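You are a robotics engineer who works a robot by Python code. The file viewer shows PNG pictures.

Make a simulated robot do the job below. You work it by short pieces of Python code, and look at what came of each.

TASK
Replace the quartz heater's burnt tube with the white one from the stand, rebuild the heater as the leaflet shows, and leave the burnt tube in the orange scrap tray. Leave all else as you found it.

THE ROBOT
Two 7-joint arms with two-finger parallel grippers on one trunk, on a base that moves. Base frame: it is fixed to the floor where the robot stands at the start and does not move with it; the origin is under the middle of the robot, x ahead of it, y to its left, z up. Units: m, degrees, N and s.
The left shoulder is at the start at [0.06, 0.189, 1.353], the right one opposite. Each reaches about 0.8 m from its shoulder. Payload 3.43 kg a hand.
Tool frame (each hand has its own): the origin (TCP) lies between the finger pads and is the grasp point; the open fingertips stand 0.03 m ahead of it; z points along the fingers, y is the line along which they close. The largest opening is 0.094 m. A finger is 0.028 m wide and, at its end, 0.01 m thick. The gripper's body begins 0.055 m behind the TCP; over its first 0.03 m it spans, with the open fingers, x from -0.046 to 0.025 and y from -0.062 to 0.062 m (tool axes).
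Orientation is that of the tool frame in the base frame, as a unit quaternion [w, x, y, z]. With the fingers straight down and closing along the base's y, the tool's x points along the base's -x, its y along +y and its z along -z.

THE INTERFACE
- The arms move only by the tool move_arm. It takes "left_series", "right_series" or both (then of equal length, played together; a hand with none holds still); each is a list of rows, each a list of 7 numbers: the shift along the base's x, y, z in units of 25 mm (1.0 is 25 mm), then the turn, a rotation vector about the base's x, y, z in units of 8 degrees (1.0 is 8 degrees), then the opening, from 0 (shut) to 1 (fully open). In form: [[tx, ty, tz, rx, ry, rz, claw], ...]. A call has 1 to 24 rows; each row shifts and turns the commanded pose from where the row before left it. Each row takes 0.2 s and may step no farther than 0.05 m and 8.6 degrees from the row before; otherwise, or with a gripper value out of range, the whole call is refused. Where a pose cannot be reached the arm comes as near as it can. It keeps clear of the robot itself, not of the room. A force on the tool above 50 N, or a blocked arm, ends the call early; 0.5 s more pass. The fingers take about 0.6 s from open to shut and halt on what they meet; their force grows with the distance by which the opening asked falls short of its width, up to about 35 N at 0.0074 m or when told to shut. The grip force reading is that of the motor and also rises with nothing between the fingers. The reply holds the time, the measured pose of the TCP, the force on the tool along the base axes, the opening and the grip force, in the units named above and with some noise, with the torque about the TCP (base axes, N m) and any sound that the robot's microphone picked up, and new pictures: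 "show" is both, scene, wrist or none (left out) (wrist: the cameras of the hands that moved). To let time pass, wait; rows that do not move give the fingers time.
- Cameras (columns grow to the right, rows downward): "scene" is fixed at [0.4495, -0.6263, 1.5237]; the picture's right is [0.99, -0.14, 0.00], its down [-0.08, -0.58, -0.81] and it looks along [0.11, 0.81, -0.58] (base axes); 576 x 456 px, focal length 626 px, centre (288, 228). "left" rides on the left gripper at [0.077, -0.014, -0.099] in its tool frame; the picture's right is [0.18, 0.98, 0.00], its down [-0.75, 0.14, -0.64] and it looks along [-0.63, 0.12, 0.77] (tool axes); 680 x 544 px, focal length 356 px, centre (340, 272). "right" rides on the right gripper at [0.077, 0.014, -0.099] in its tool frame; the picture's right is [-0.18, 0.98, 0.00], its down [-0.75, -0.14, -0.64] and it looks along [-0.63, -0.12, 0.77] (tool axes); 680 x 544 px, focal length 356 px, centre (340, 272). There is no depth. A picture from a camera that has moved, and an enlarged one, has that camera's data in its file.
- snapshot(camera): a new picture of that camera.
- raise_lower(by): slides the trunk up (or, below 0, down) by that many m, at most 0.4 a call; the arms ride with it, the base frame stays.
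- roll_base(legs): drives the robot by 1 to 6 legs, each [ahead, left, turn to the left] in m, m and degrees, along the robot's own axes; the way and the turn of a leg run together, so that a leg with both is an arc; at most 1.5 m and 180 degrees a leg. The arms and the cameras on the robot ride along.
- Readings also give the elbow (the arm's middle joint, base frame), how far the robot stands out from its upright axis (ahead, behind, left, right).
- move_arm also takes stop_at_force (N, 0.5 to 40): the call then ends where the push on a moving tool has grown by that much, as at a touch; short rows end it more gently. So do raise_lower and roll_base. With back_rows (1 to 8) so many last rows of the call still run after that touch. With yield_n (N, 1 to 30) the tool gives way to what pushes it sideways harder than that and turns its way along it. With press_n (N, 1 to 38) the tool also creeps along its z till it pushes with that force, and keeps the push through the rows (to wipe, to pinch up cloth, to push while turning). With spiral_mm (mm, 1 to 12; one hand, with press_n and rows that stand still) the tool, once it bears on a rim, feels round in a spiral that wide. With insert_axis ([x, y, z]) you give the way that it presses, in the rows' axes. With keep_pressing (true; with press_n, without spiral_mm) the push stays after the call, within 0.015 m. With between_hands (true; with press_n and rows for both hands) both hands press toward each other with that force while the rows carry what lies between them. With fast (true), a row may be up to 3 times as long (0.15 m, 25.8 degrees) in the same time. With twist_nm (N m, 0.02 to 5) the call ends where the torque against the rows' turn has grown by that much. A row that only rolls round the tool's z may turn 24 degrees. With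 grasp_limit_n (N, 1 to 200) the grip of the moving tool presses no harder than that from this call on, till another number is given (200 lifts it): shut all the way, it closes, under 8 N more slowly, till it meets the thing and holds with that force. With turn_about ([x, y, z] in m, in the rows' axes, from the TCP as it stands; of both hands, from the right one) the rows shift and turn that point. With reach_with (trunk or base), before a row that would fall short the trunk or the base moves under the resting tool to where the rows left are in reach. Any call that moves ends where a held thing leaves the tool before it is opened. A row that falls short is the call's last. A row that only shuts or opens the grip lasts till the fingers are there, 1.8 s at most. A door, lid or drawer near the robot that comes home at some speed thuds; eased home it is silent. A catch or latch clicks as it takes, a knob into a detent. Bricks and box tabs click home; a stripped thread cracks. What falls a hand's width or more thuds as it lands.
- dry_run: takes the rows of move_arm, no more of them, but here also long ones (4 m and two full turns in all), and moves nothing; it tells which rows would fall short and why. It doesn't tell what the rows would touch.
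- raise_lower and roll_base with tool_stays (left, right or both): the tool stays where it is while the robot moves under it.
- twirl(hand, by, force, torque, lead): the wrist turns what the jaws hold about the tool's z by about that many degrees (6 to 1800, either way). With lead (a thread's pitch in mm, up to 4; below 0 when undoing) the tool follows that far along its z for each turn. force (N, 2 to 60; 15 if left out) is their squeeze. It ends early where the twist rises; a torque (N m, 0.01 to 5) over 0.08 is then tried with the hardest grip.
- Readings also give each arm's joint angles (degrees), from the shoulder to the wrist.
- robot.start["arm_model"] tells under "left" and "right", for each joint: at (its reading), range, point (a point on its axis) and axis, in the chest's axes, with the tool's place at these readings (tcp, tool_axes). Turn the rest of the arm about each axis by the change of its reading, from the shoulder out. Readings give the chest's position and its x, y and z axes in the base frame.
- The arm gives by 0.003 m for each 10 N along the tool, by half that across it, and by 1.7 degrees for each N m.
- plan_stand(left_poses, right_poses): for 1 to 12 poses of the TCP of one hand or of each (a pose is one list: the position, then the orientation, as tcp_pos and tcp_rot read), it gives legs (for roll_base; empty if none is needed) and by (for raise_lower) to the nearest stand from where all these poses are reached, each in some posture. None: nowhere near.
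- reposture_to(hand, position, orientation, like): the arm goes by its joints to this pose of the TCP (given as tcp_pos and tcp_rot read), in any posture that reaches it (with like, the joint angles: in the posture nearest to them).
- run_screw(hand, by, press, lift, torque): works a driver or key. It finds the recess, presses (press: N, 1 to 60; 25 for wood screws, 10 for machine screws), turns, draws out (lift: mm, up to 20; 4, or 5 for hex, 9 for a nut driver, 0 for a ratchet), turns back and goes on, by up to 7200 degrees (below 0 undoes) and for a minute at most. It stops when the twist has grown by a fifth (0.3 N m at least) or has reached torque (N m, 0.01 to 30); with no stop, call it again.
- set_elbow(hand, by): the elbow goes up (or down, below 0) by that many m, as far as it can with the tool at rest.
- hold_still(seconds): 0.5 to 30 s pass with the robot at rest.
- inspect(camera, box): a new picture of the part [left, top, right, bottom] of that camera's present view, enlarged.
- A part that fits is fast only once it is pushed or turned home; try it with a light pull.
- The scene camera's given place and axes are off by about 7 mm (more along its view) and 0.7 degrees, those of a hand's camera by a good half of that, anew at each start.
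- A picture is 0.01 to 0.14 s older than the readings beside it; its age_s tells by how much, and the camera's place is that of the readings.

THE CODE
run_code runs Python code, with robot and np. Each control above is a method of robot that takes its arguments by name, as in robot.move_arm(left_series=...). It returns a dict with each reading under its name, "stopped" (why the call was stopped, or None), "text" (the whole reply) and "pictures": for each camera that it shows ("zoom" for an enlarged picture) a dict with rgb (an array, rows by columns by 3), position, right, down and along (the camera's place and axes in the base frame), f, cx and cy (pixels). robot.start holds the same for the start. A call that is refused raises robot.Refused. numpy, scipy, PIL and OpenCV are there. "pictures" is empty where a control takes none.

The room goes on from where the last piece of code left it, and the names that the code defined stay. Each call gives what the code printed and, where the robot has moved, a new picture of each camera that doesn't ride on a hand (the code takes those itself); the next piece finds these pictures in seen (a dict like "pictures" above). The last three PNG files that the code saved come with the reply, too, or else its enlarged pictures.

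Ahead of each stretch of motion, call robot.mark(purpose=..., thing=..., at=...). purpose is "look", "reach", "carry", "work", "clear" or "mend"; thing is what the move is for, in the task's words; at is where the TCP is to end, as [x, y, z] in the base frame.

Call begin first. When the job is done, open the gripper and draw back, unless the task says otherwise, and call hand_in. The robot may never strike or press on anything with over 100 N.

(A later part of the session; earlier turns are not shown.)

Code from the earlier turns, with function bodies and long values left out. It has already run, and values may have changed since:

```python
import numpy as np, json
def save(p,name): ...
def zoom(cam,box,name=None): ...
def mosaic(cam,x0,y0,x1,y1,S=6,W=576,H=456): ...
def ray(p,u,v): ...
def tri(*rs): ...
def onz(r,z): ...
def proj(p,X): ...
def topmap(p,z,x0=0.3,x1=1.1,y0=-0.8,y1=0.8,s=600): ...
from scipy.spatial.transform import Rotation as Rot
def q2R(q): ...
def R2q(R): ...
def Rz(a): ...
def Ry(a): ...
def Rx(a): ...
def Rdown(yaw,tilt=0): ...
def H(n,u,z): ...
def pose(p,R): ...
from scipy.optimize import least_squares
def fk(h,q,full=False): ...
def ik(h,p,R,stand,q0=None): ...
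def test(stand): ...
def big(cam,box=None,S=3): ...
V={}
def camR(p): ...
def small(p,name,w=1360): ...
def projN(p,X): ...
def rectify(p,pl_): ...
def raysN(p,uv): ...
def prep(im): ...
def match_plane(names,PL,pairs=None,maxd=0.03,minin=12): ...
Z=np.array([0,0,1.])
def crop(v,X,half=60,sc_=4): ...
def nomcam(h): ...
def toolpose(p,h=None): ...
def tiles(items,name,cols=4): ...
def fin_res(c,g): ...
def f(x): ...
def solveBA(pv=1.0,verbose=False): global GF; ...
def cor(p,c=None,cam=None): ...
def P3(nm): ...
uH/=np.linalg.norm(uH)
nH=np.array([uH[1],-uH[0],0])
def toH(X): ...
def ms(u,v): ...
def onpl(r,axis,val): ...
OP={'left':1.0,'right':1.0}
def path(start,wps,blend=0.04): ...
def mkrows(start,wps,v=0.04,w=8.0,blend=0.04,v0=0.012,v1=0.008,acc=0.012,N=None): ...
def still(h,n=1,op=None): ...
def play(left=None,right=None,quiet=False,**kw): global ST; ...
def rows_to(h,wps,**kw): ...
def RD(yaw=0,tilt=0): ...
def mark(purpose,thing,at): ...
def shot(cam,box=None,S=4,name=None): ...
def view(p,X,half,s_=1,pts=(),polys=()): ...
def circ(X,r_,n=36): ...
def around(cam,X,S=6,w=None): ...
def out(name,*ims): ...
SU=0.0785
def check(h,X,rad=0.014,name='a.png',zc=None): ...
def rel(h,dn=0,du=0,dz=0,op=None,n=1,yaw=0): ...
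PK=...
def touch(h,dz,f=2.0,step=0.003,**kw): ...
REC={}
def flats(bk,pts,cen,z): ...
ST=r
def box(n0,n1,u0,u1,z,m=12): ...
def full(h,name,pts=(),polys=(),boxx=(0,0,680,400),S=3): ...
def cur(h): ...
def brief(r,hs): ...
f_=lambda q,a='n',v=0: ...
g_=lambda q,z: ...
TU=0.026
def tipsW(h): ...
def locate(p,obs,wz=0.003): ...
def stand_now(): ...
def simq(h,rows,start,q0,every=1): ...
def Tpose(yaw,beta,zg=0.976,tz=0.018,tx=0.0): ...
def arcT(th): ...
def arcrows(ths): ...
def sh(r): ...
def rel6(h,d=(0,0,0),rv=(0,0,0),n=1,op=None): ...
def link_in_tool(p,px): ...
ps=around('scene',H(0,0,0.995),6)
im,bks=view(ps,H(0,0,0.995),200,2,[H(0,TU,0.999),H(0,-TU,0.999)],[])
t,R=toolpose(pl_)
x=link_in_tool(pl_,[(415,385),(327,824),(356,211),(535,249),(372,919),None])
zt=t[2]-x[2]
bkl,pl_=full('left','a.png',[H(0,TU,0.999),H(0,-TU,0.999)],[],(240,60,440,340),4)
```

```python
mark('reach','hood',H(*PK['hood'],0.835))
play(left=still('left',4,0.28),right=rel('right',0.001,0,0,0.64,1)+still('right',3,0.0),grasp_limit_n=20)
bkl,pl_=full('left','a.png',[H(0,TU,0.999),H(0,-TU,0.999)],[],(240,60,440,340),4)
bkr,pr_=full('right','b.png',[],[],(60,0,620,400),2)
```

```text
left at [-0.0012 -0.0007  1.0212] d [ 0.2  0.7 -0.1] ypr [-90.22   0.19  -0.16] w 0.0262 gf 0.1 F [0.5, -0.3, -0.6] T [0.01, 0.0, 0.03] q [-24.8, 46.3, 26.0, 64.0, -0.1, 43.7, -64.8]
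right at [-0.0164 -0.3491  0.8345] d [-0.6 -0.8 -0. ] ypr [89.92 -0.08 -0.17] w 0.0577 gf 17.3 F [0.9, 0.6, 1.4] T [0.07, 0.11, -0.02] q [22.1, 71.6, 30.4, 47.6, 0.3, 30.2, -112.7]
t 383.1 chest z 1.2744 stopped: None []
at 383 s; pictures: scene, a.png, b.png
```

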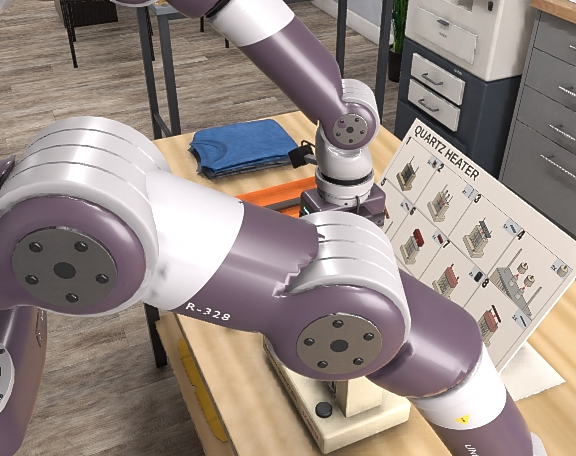

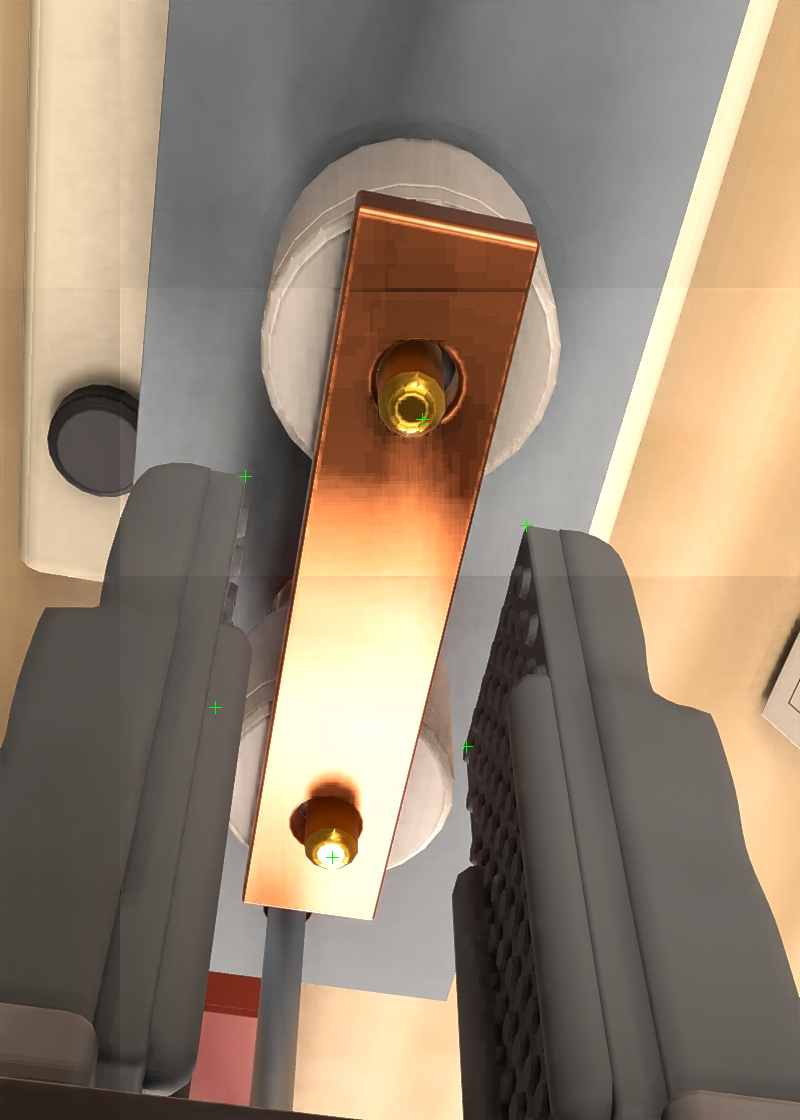

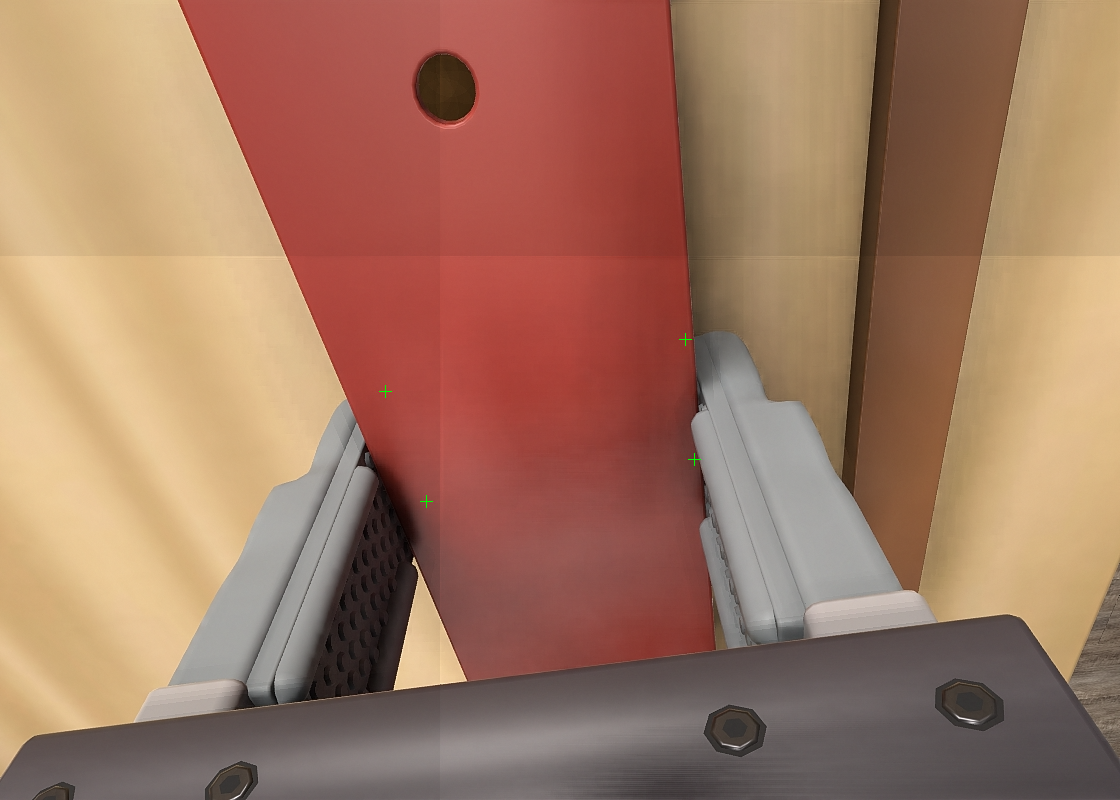

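```python
def intool(p,uv,z):
    o,dv=ray(cor(p),*uv); t,R=toolpose(p); o=R.T@(o-t); dv=R.T@dv; return o+dv*(z-o[2])/dv[2]
hh=intool(pr_,(446,89),0.0109); print('hole in tool',hh)
uT=-SU+hh[0]
mark('carry','hood',H(0,uT,1.019))
t,R=cur('left'); h0=toH(t); hp=toH(REC['spL'][0])
rl=mkrows((t,R,OP['left']),[(H(h0[0],h0[1],1.115),None),(H(-0.03,0.14,1.115),RD(-75)),(H(-0.085,0.255,1.0),RD(-20),0.34),(H(hp[0],hp[1],0.89),RD(0)),(H(hp[0],hp[1],hp[2]+0.001),RD(0),0.34)],blend=[0.03,0.05,0.05,0.04],v=0.042,v0=0.008)
t,R=cur('right'); h0=toH(t)
rr=mkrows((t,R,0),[(H(h0[0],h0[1],0.95),RD(90)),(H(-0.015,-0.29,1.148),RD(90)),(H(-0.001,uT,1.146),RD(90)),(H(-0.001,uT,1.076),RD(90))],blend=[0.05,0.07,0.016],v=0.04,v0=0.008,v1=0.005,acc=0.008)
print(len(rl),len(rr),robot.dry_run(left_series=rl+still('left',len(rr)-len(rl),0.34),right_series=rr)['text'] if len(rl)<=len(rr)<=24 else '')
play(left=rl,right=rr)
bkr,pr_=full('right','a.png',[H(0,-SU,1.0547)],[],(220,0,360,112),6)
ps=around('scene',H(0,-0.03,0.99),4,w=170); im,bks=view(ps,H(0,-0.03,0.99),340,1.6,[H(-0.0288,-0.0943,0.952),H(0.0288,-0.0943,0.952),H(-0.0288,0.0943,0.952)],[]); out('b.png',im)
bkl,pl_=full('left','c.png',[],[],(200,120,480,344))
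```

```text
hole in tool [ 0.063  -0.0003  0.0109]
20 20 every row is in reach
left at [-0.0914  0.2659  0.8077] d [-0.7  0.3  0.2] ypr [0.09 0.03 0.33] w 0.0315 gf 0.1 F [0.0, 0.4, 0.4] T [0.0, -0.01, -0.03] q [9.4, 60.7, 44.3, 66.6, -2.4, 8.1, -6.5]
right at [-0.001  -0.018   1.0775] d [-0.2 -1.4  0.5] ypr [89.83  0.33 -0.03] w 0.0577 gf 20.8 F [-0.3, 0.7, -2.5] T [-0.02, -0.01, -0.02] q [-19.4, 35.2, 28.8, 68.9, -0.4, 47.1, -70.7]
t 388.2 chest z 1.2733 stopped: None []
at 388 s; pictures: scene, a.png, b.png, c.png
```

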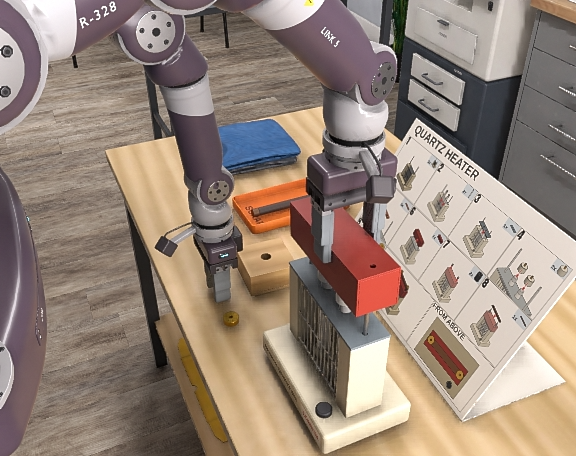

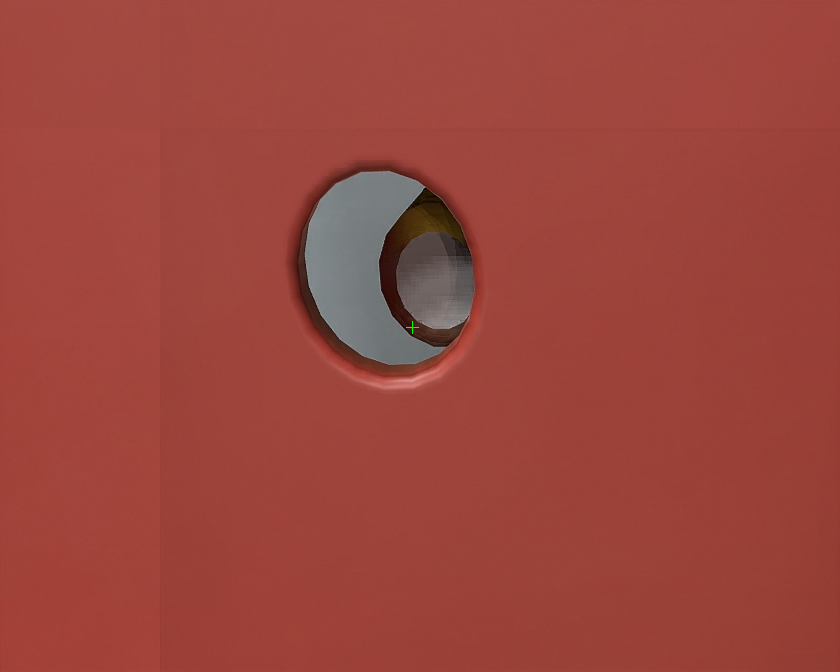

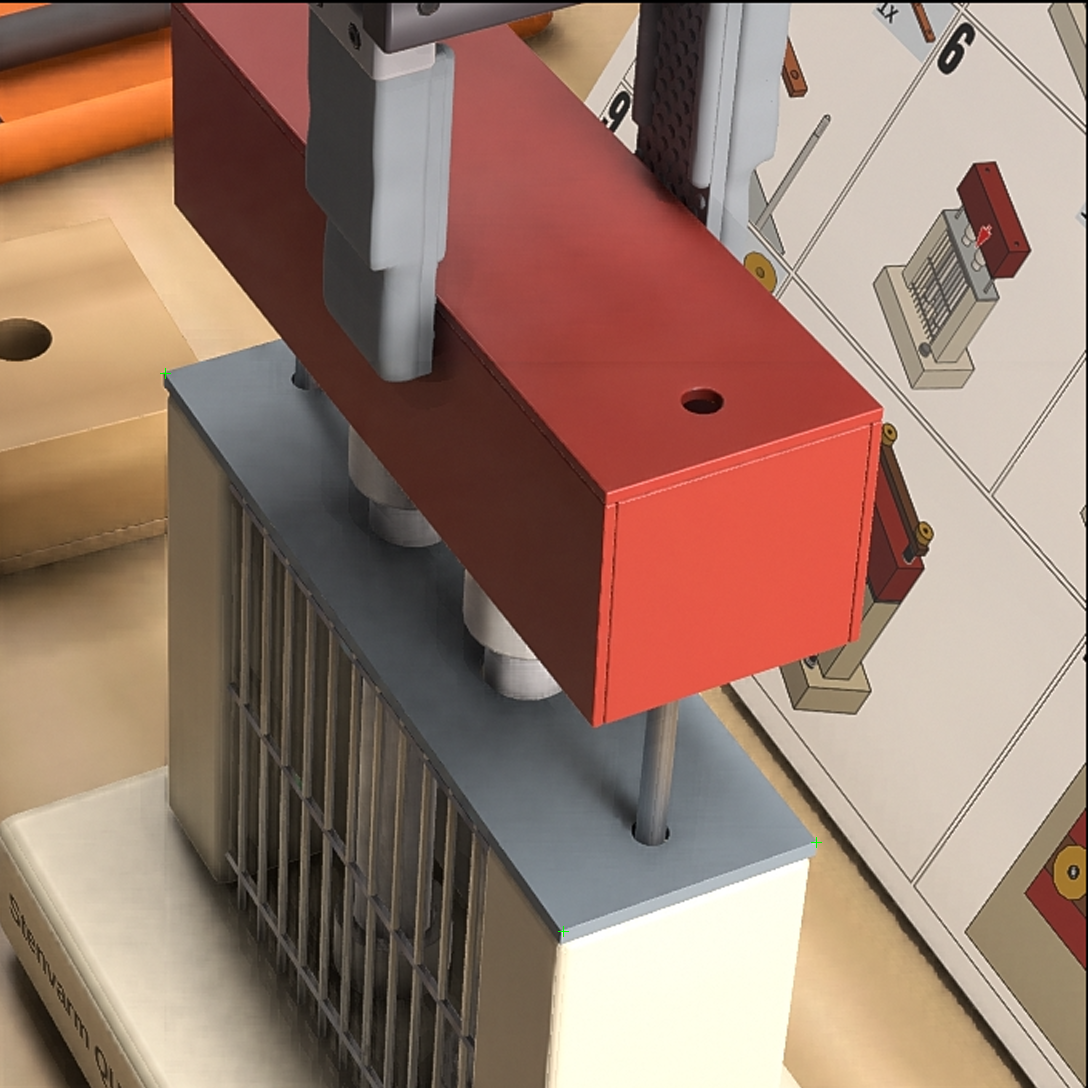

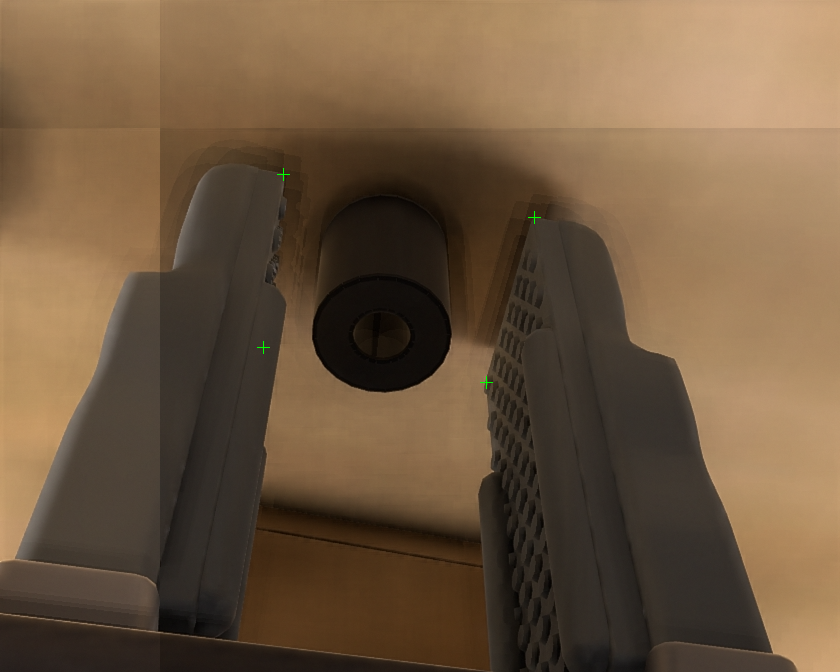

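```python
t,R=toolpose(pr_); zt=t[2]-0.0109
holeR=toH(onz(bkr(387,274),zt)); stud=toH(onz(bkr(439,281),1.0547)); print(zt,'hole',holeR,'stud',stud,'off',holeR-stud)
q=cor(ps)
def fitbox(bk,obs,x0):
    def f(x):
        Rr=Rot.from_rotvec(nH*x[3]+uH*x[4]+Z*x[5]).as_matrix(); o=[]
        for uv,m in obs:
            X=H(*x[:3])+Rr@(nH*m[0]+uH*m[1]+Z*m[2]); a,dv=bk(*uv); o.append(np.cross(X-a,dv)*1000/0.15)
        return np.r_[np.concatenate(o),(x[:3]-x0)/[0.002,0.0005,0.002],x[3:]/0.01]
    s=least_squares(f,np.r_[x0,0,0,0],x_scale=0.001); print(s.x[:3],np.degrees(s.x[3:]),np.round(np.abs(s.fun).max(),1)); return s.x
x=fitbox(bks,[((594,727),(-0.0288,-0.0943,-0.0556)),((859,638),(0.0288,-0.0943,-0.0556)),((175,203),(-0.0288,0.0943,-0.0556)),((607,494),(-0.0288,-0.0943,0)),((883,410),(0.0288,-0.0943,0)),((702,401),(0,-SU,0))],np.array([0,(holeR-stud)[1],zt]))
```

```text
1.0671193767279366 hole [-0.0013 -0.0821  1.0671] stud [-0.0018 -0.0801  1.0547] off [ 0.0005 -0.002   0.0124]
[ 0.0006 -0.0021  1.0626] [-2.12   -0.002  -0.0351] 3.7
at 388 s; pictures: none, as the robot has not moved
```

```python
ps=around('scene',H(0,-0.0,1.03),5,w=190)
pts=[H(0.0005+a*0.0288,-0.002+b*0.0943,z_) for a in(-1,1) for b in(-1,1) for z_ in(1.0665,1.0665-0.0556)]
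im,bks=view(ps,H(0,0,1.03),475,1.3,pts+[H(0.0005,-0.0805,1.0665)]); out('b.png',im)
bkr2,p2=full('right','a.png',[],[],(60,0,620,400),2)
```

```text
at 388 s; pictures: b.png, a.png
```

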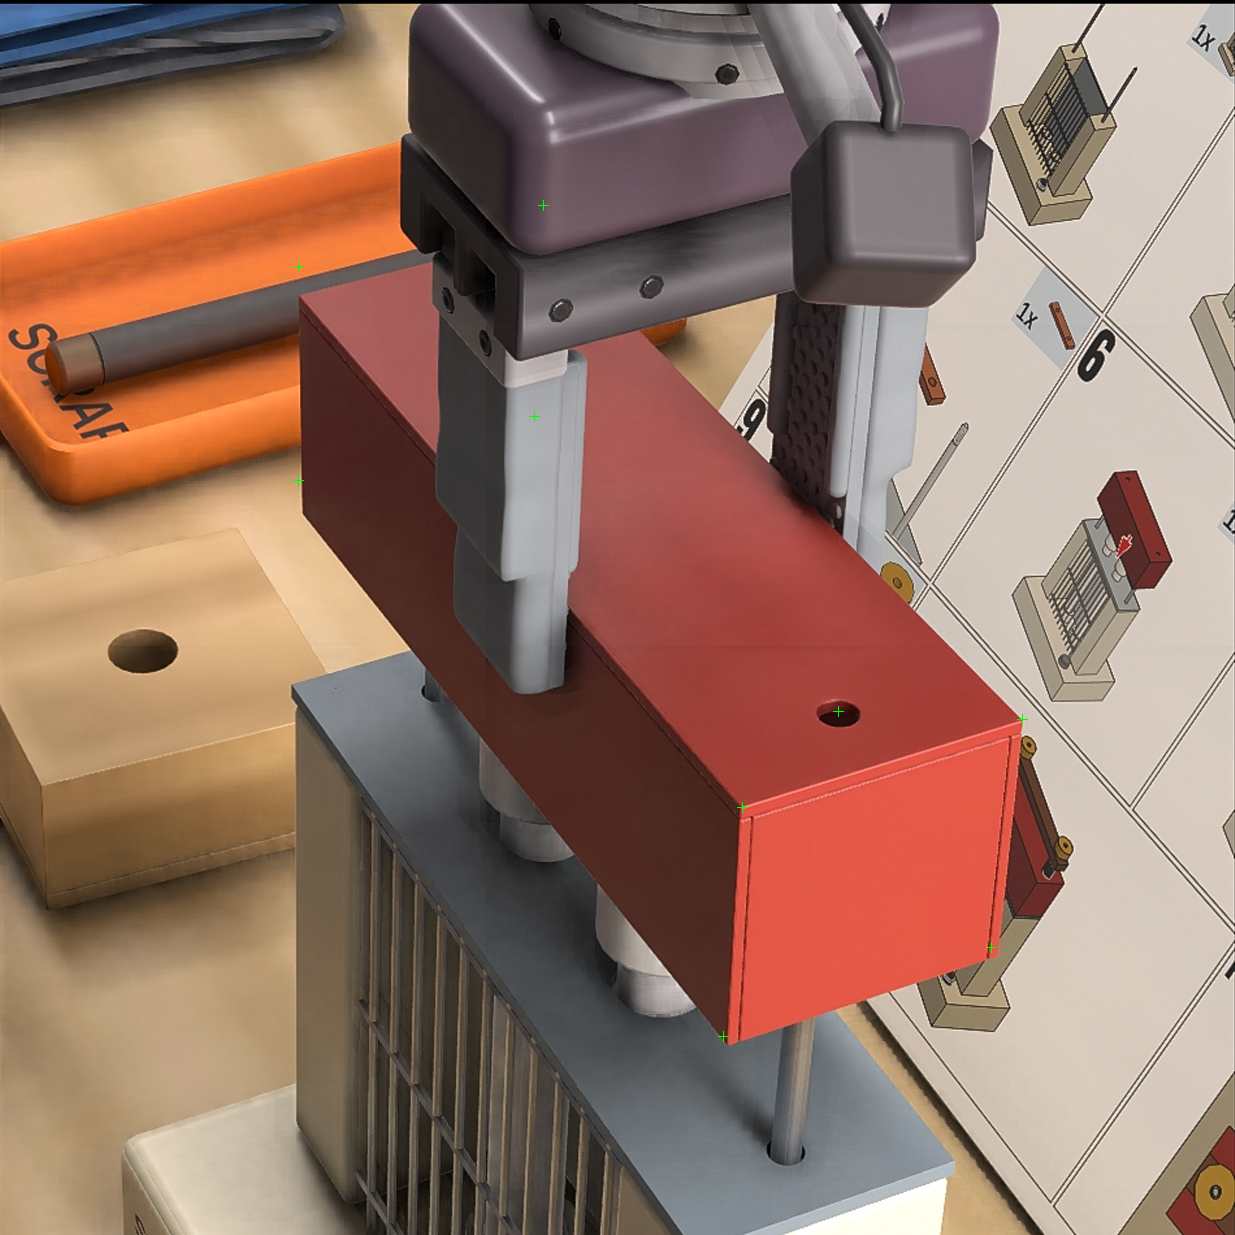

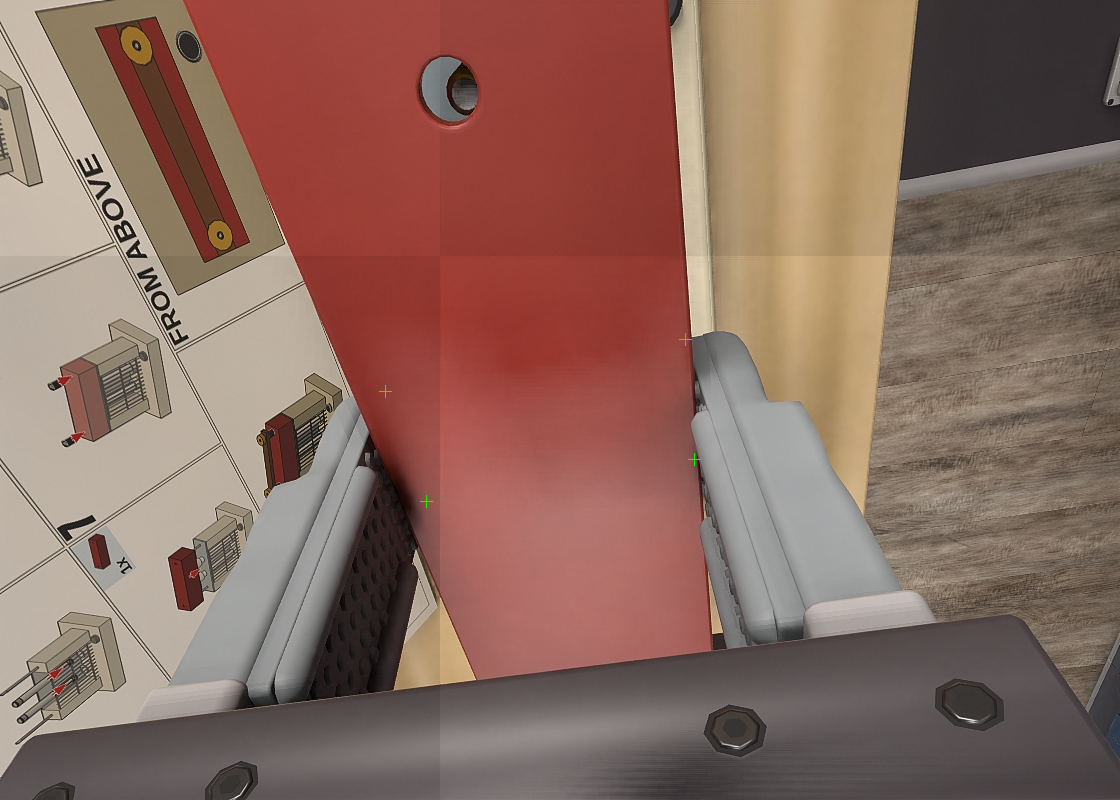

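```python
play(right=rel6('right',(-0.0004,0.001,-0.003),(2.3,0,0),2)+still('right',1))
bkr,pr_=full('right','a.png',[],[],(230,0,340,88),6)
ps=around('scene',H(0,-0.0,1.03),5,w=190)
pts=[H(a*0.0288,b*0.0943,z_) for a in(-1,1) for b in(-1,1) for z_ in(1.061,1.061-0.0556)]
im,bks=view(ps,H(0,0,1.03),475,1.3,pts+[H(0.0,-SU,1.061)]); out('b.png',im)
```

```text
right at [-0.0014 -0.0161  1.0737] d [ 0.2 -1.4  0.4] ypr [89.78 -1.98 -0.04] w 0.0577 gf 21.6 F [0.3, 0.1, -0.8] T [0.0, -0.02, 0.01] q [-18.7, 34.7, 29.5, 69.6, 2.6, 45.4, -73.5]
t 389.0 chest z 1.2733 stopped: None []
at 389 s; pictures: scene, a.png, b.png
```

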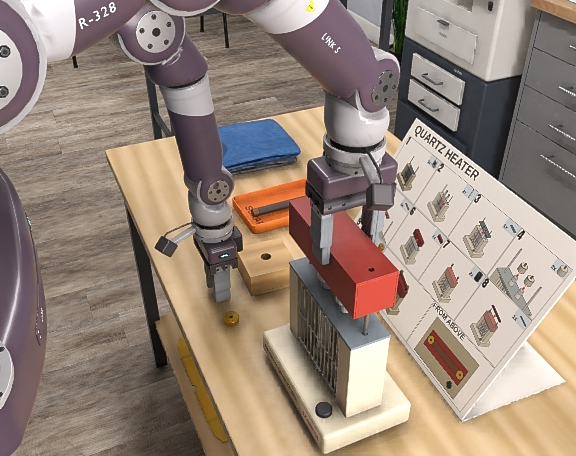

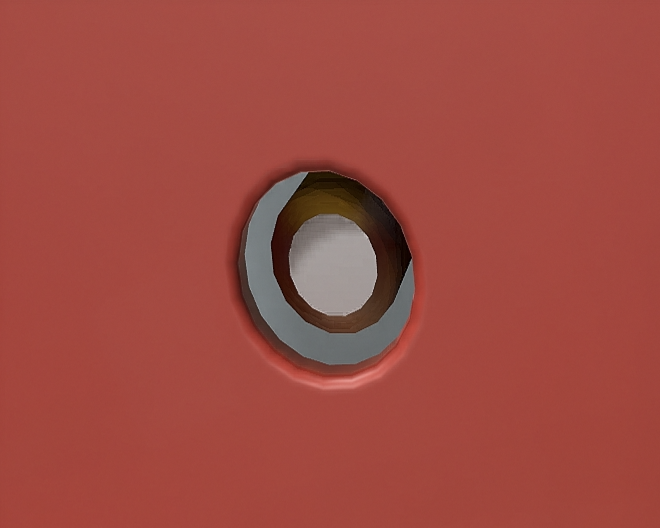

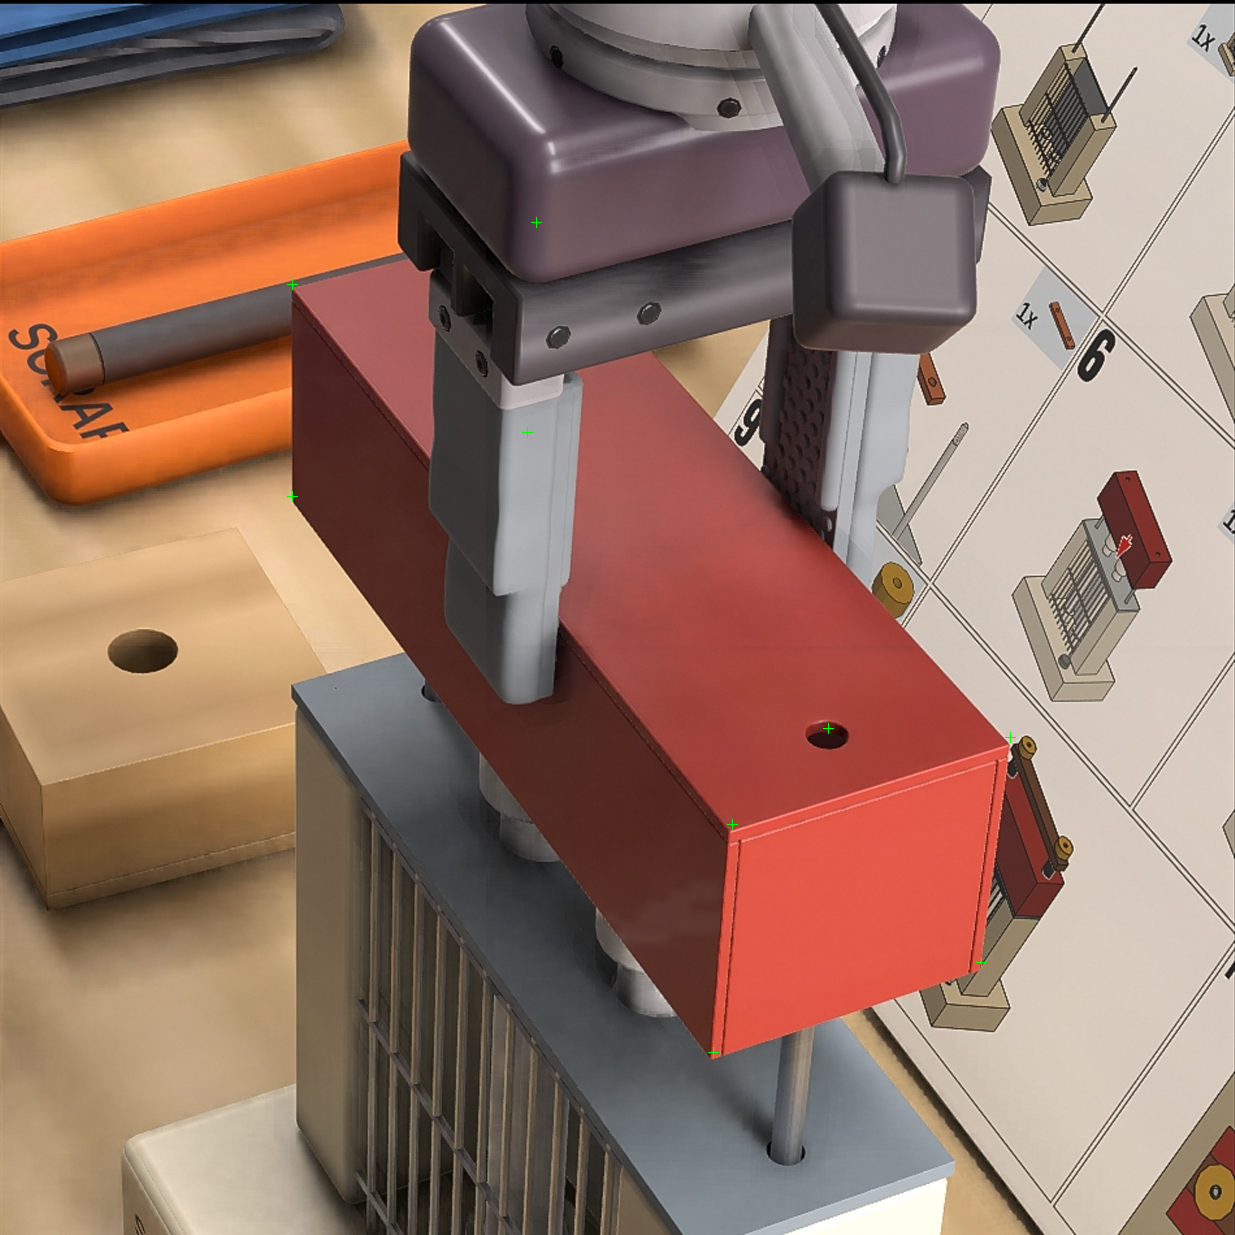

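```python
r=play(right=rel('right',0,0,-0.006,None,2)+rel('right',0,0,-0.051,None,9),stop_at_force=3.5)
ps=around('scene',H(0,-0.0,1.0),5,w=190)
pts=[H(a*0.0288,b*0.0943,z_) for a in(-1,1) for b in(-1,1) for z_ in(1.008,0.9524)]
im,bks=view(ps,H(0,0,1.0),475,1.2,pts); out('b.png',im)
bkr,pr_=full('right','a.png',[],[],(60,0,620,400),2)
```

```text
right at [-0.0013 -0.0154  1.0225] d [ 0.6 -0.7  0. ] ypr [89.81 -2.05 -0.04] w 0.0577 gf 20.7 F [0.4, -0.8, -0.1] T [0.07, 0.04, 0.01] q [-18.7, 40.6, 31.3, 67.2, 2.9, 40.0, -73.8]
t 392.1 chest z 1.2732 stopped: stopped in row 11 (right hand): the force on the tool changed by as much as was asked; the commanded pose now lies on the row's line, as far along as the tool got []
at 392 s; pictures: scene, b.png, a.png
```

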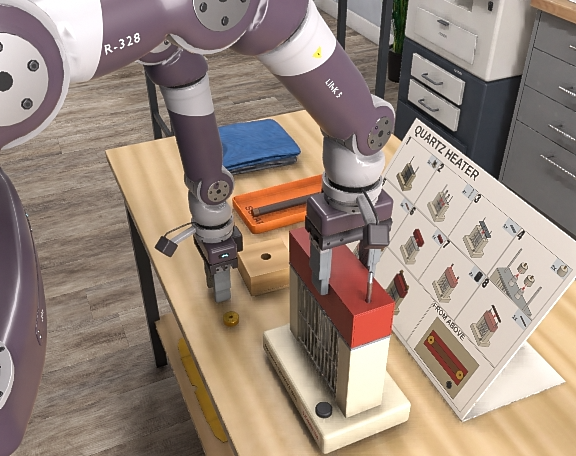

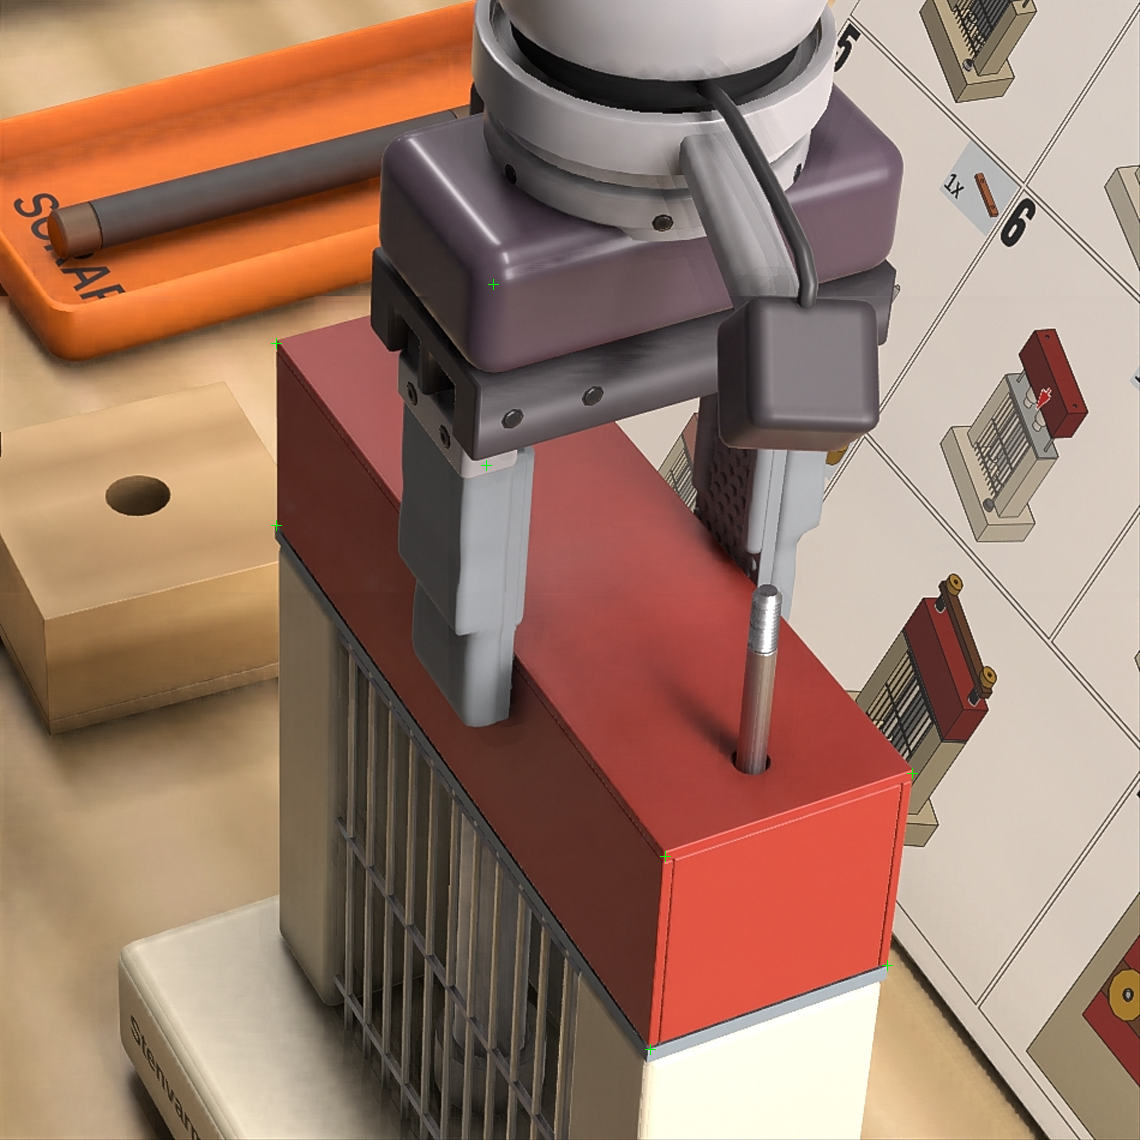

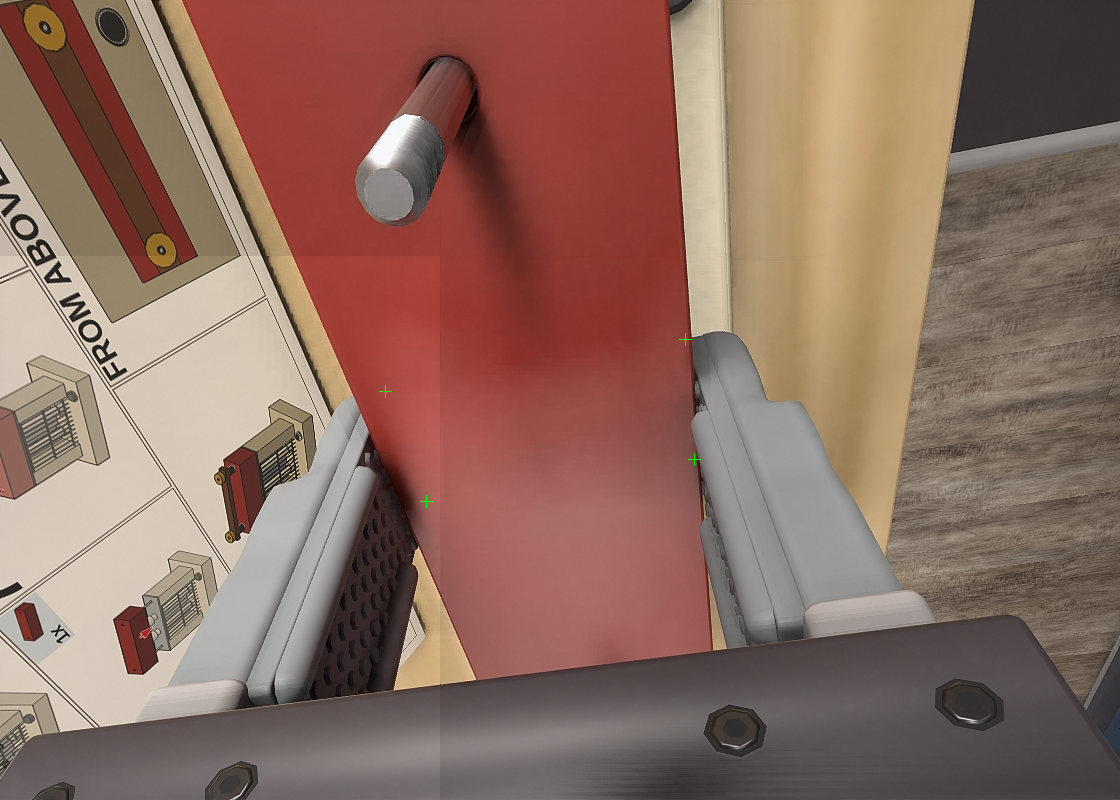

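```python
mark('reach','left spacer',H(*PK['spL'],0.806))
play(right=still('right',4,0.78),left=rel('left',0,-0.0003,-0.0015,0.24,1)+still('left',3,0.0),grasp_limit_n=14)
ps=around('scene',H(0,-0.0,1.0),4,w=190); im,bks=view(ps,H(0,0,1.0),380,1.2,pts); out('b.png',im)
if ST['left_gripper_width']>0.015:
    mark('carry','left spacer',H(0,SU,1.045))
    t,R=cur('left'); h0=toH(t)
    rl=mkrows((t,R,0),[(H(h0[0],h0[1],0.91),RD()),(H(-0.07,0.21,1.11),RD()),(H(-0.001,SU,1.122),RD()),(H(-0.001,SU,1.097),RD())],blend=[0.05,0.06,0.016],v=0.04,v0=0.008,v1=0.005)
    t,R=cur('right'); h0=toH(t); hp=toH(REC['spR'][0])
    rr=mkrows((t,R,0.78),[(H(h0[0],h0[1],1.11),RD(90)),(H(-0.05,-0.18,1.10),RD(90),0.45),(H(hp[0],hp[1],0.92),RD(90),0.34),(H(hp[0],hp[1],hp[2]+0.001),RD(90),0.34)],blend=[0.03,0.06,0.05],v=0.042,v0=0.008)
    print(len(rl),len(rr))
    play(left=rl,right=rr)
bkl,pl_=full('left','a.png',[H(0,SU,1.008),H(0,SU,1.0547)],[],(250,40,430,290),5)
bkr,pr_=full('right','c.png',[],[],(200,120,480,344))
```

```text
left at [-0.0924  0.2654  0.8062] d [-0.3  0.2 -0.1] ypr [0.03 0.32 0.18] w 0.0172 gf 12.8 F [-0.2, 0.3, 0.4] T [-0.02, -0.01, 0.0] q [9.4, 61.3, 44.0, 66.3, -1.6, 8.5, -7.4]
right at [-0.0016 -0.0152  1.0226] d [ 0.7 -0.7  0. ] ypr [89.8  -2.03  0.05] w 0.0736 gf 0.1 F [0.2, -1.0, 0.5] T [-0.03, -0.01, 0.01] q [-18.8, 40.7, 31.3, 67.2, 2.9, 40.1, -73.7]
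t 393.7 chest z 1.2733 stopped: None []
15 15
left at [-0.0002  0.0804  1.0975] d [-0.1 -0.3 -0.2] ypr [ 0.05 -0.17  0.21] w 0.0172 gf 13.4 F [-0.5, 0.8, 0.0] T [-0.03, 0.04, 0.01] q [-15.9, 32.3, 26.2, 74.1, -0.4, 47.1, 16.6]
right at [-0.0645 -0.1915  0.8052] d [-0.1 -0.1 -0.4] ypr [90.39 -0.03 -0.14] w 0.0326 gf 0.1 F [-0.4, -0.3, -0.3] T [0.0, 0.0, 0.0] q [2.7, 63.9, 42.0, 60.6, 0.1, 13.2, -93.6]
t 397.9 chest z 1.2728 stopped: None []
at 398 s; pictures: scene, b.png, a.png, c.png
```

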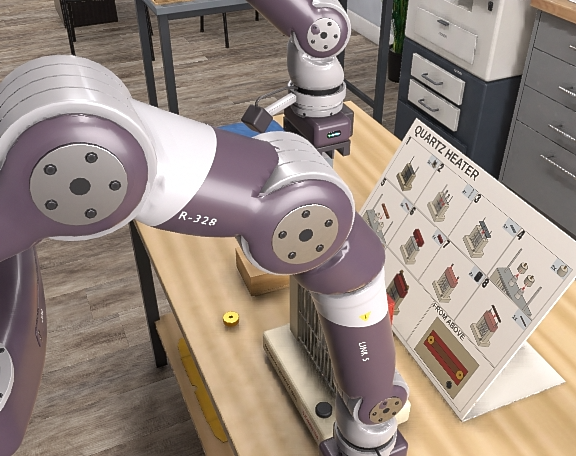

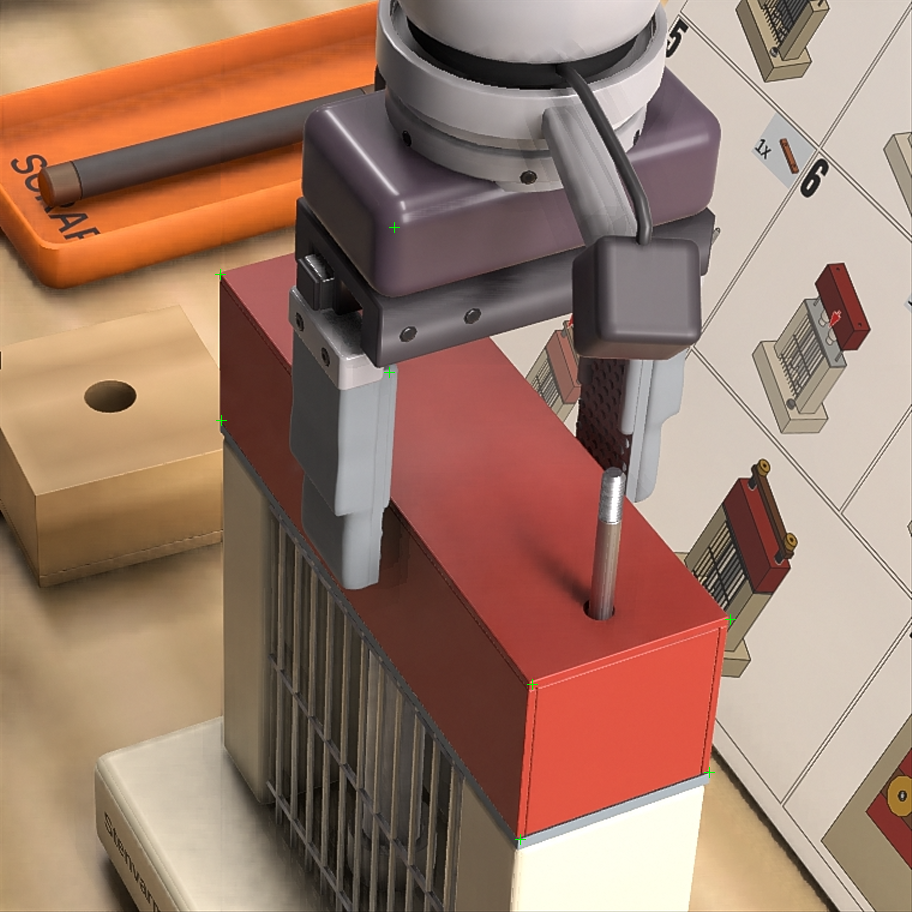

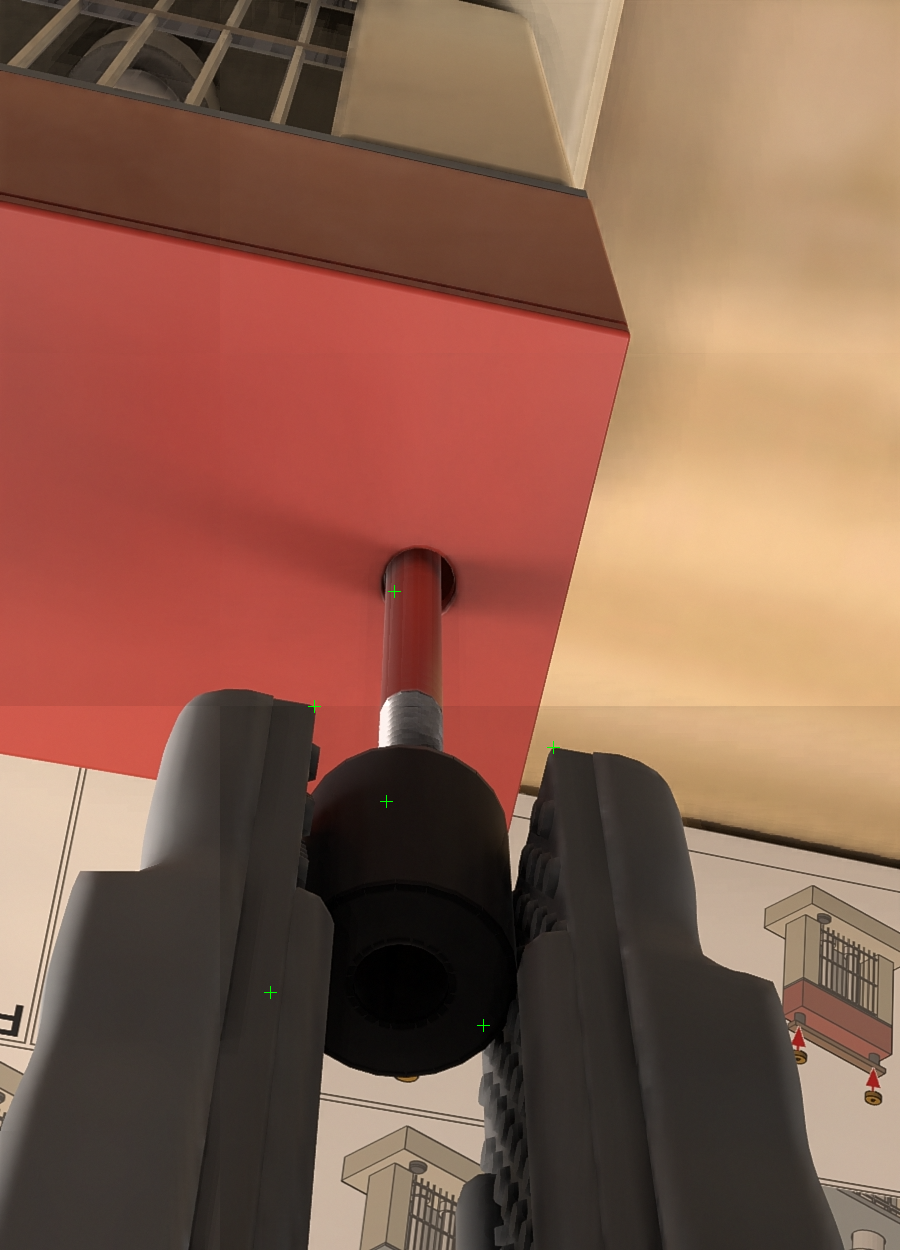

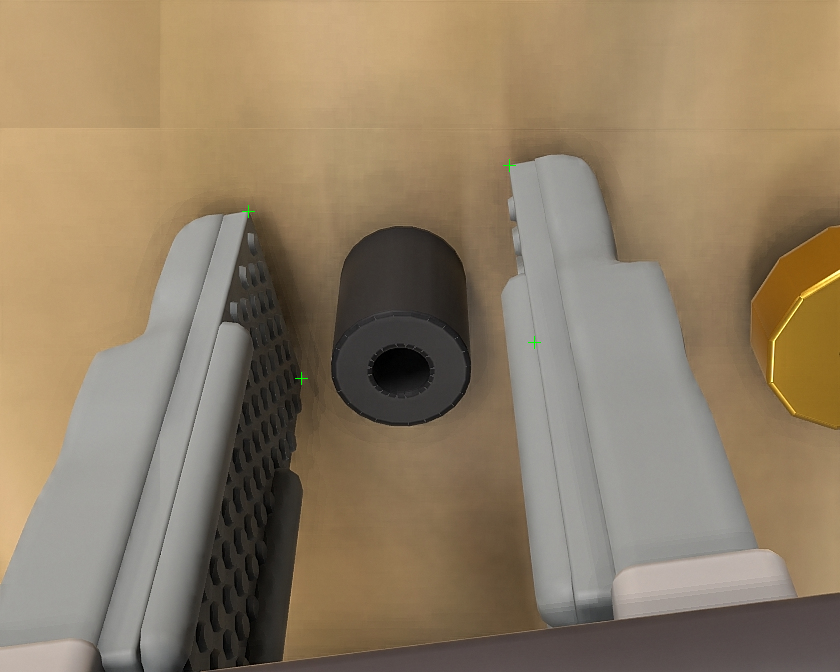

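```python
_,bq=view(V['s_in'],H(0,0,0.99),300,2); zth=toH(onpl(bq(988,682),'u',-SU))[2]; print('thread start z',zth)
t,R=toolpose(pl_); print(toH(t))
for dz in (0,-0.001):
    print('stud ring',toH(onz(bkl(411,719),zth-dz)),'hole',toH(onz(bkl(419,582),1.008-dz)),'plate corner',toH(onz(bkl(588,194),0.952-dz)),'hood corner',toH(onz(bkl(630,335),1.008-dz)))
a=intool(pl_,(402,980),0.0138); b=intool(pl_,(411,833),0.0368); print(a,b,toH(t+R@a),toH(t+R@b))
```

```text
thread start z 1.0404234914455255
[-0.0003  0.0802  1.0972]
stud ring [-0.0013  0.0805  1.0404] hole [-0.0015  0.0811  1.008 ] plate corner [-0.0312  0.0966  0.952 ] hood corner [-0.0303  0.0972  1.008 ]
stud ring [-0.0018  0.0804  1.0414] hole [-0.0019  0.081   1.009 ] plate corner [-0.0314  0.0965  0.953 ] hood corner [-0.0306  0.0971  1.009 ]
[ 0.0005 -0.      0.0138] [0.0003 0.0005 0.0368] [-0.0008  0.0802  1.0834] [-0.0005  0.0808  1.0604]
at 398 s; pictures: none, as the robot has not moved
```

```python
r=play(left=rel('left',-0.0008,-0.0002,-0.003,None,1)+rel('left',0,0,-0.006,None,2)+rel('left',0,0,-0.048,None,8),stop_at_force=2.5)
bkl,pl_=full('left','a.png',[H(0,SU,1.008),H(0,SU,1.0547)],[],(200,120,480,344))
```

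```text
left at [-0.001   0.0777  1.0725] d [ 0.3 -0.7 -0.3] ypr [ 0.04 -0.13  0.22] w 0.0172 gf 13.3 F [0.2, 0.1, -0.4] T [-0.04, -0.01, 0.0] q [-16.1, 34.5, 27.5, 73.7, -0.5, 44.0, 16.9]
t 400.0 chest z 1.2728 stopped: stopped in row 7 (left hand): the force on the tool changed by as much as was asked; the commanded pose now lies on the row's line, as far along as the tool got []
at 400 s; pictures: scene, a.png
```

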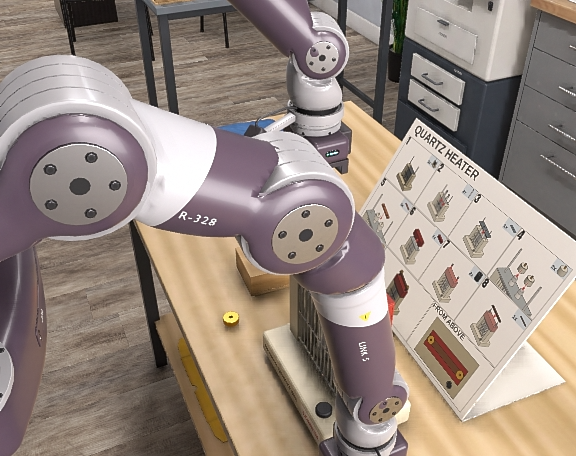

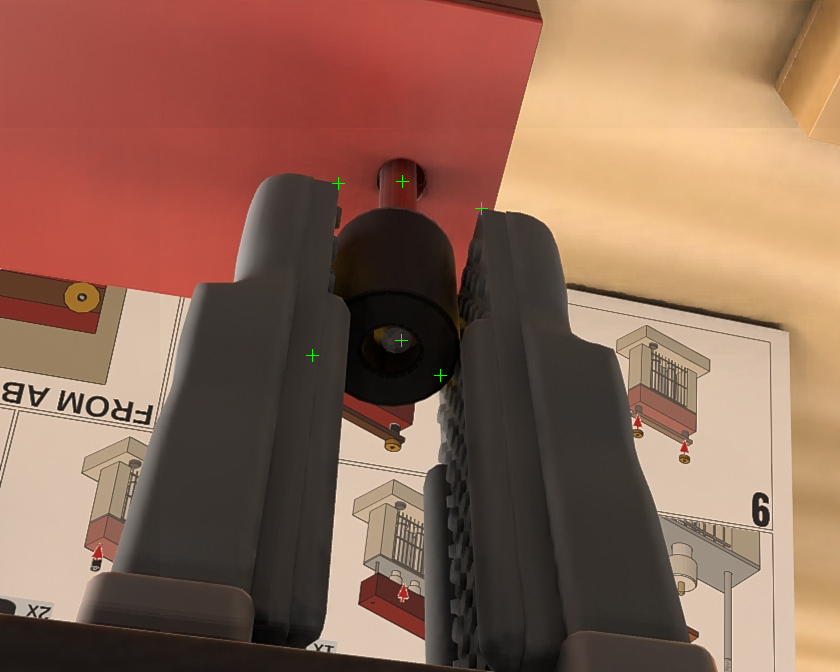

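```python
r=play(left=rel('left',0.0002,0.0005,-0.005,None,1)+rel('left',0,0,-0.027,None,5),stop_at_force=4)
bkl,pl_=full('left','a.png',[H(0,SU,1.008),H(0,SU,1.0547)],[],(200,120,480,344))
```

```text
left at [-0.0004  0.0787  1.0464] d [ 0.1 -0.3  0.4] ypr [ 0.06 -0.21  0.2 ] w 0.0172 gf 13.2 F [0.0, 0.7, 0.0] T [-0.02, 0.01, 0.03] q [-16.0, 37.3, 28.7, 72.7, -0.5, 41.0, 16.8]
t 402.0 chest z 1.2727 stopped: stopped in row 6 (left hand): the force on the tool changed by as much as was asked; the commanded pose now lies on the row's line, as far along as the tool got []
at 402 s; pictures: scene, a.png
```

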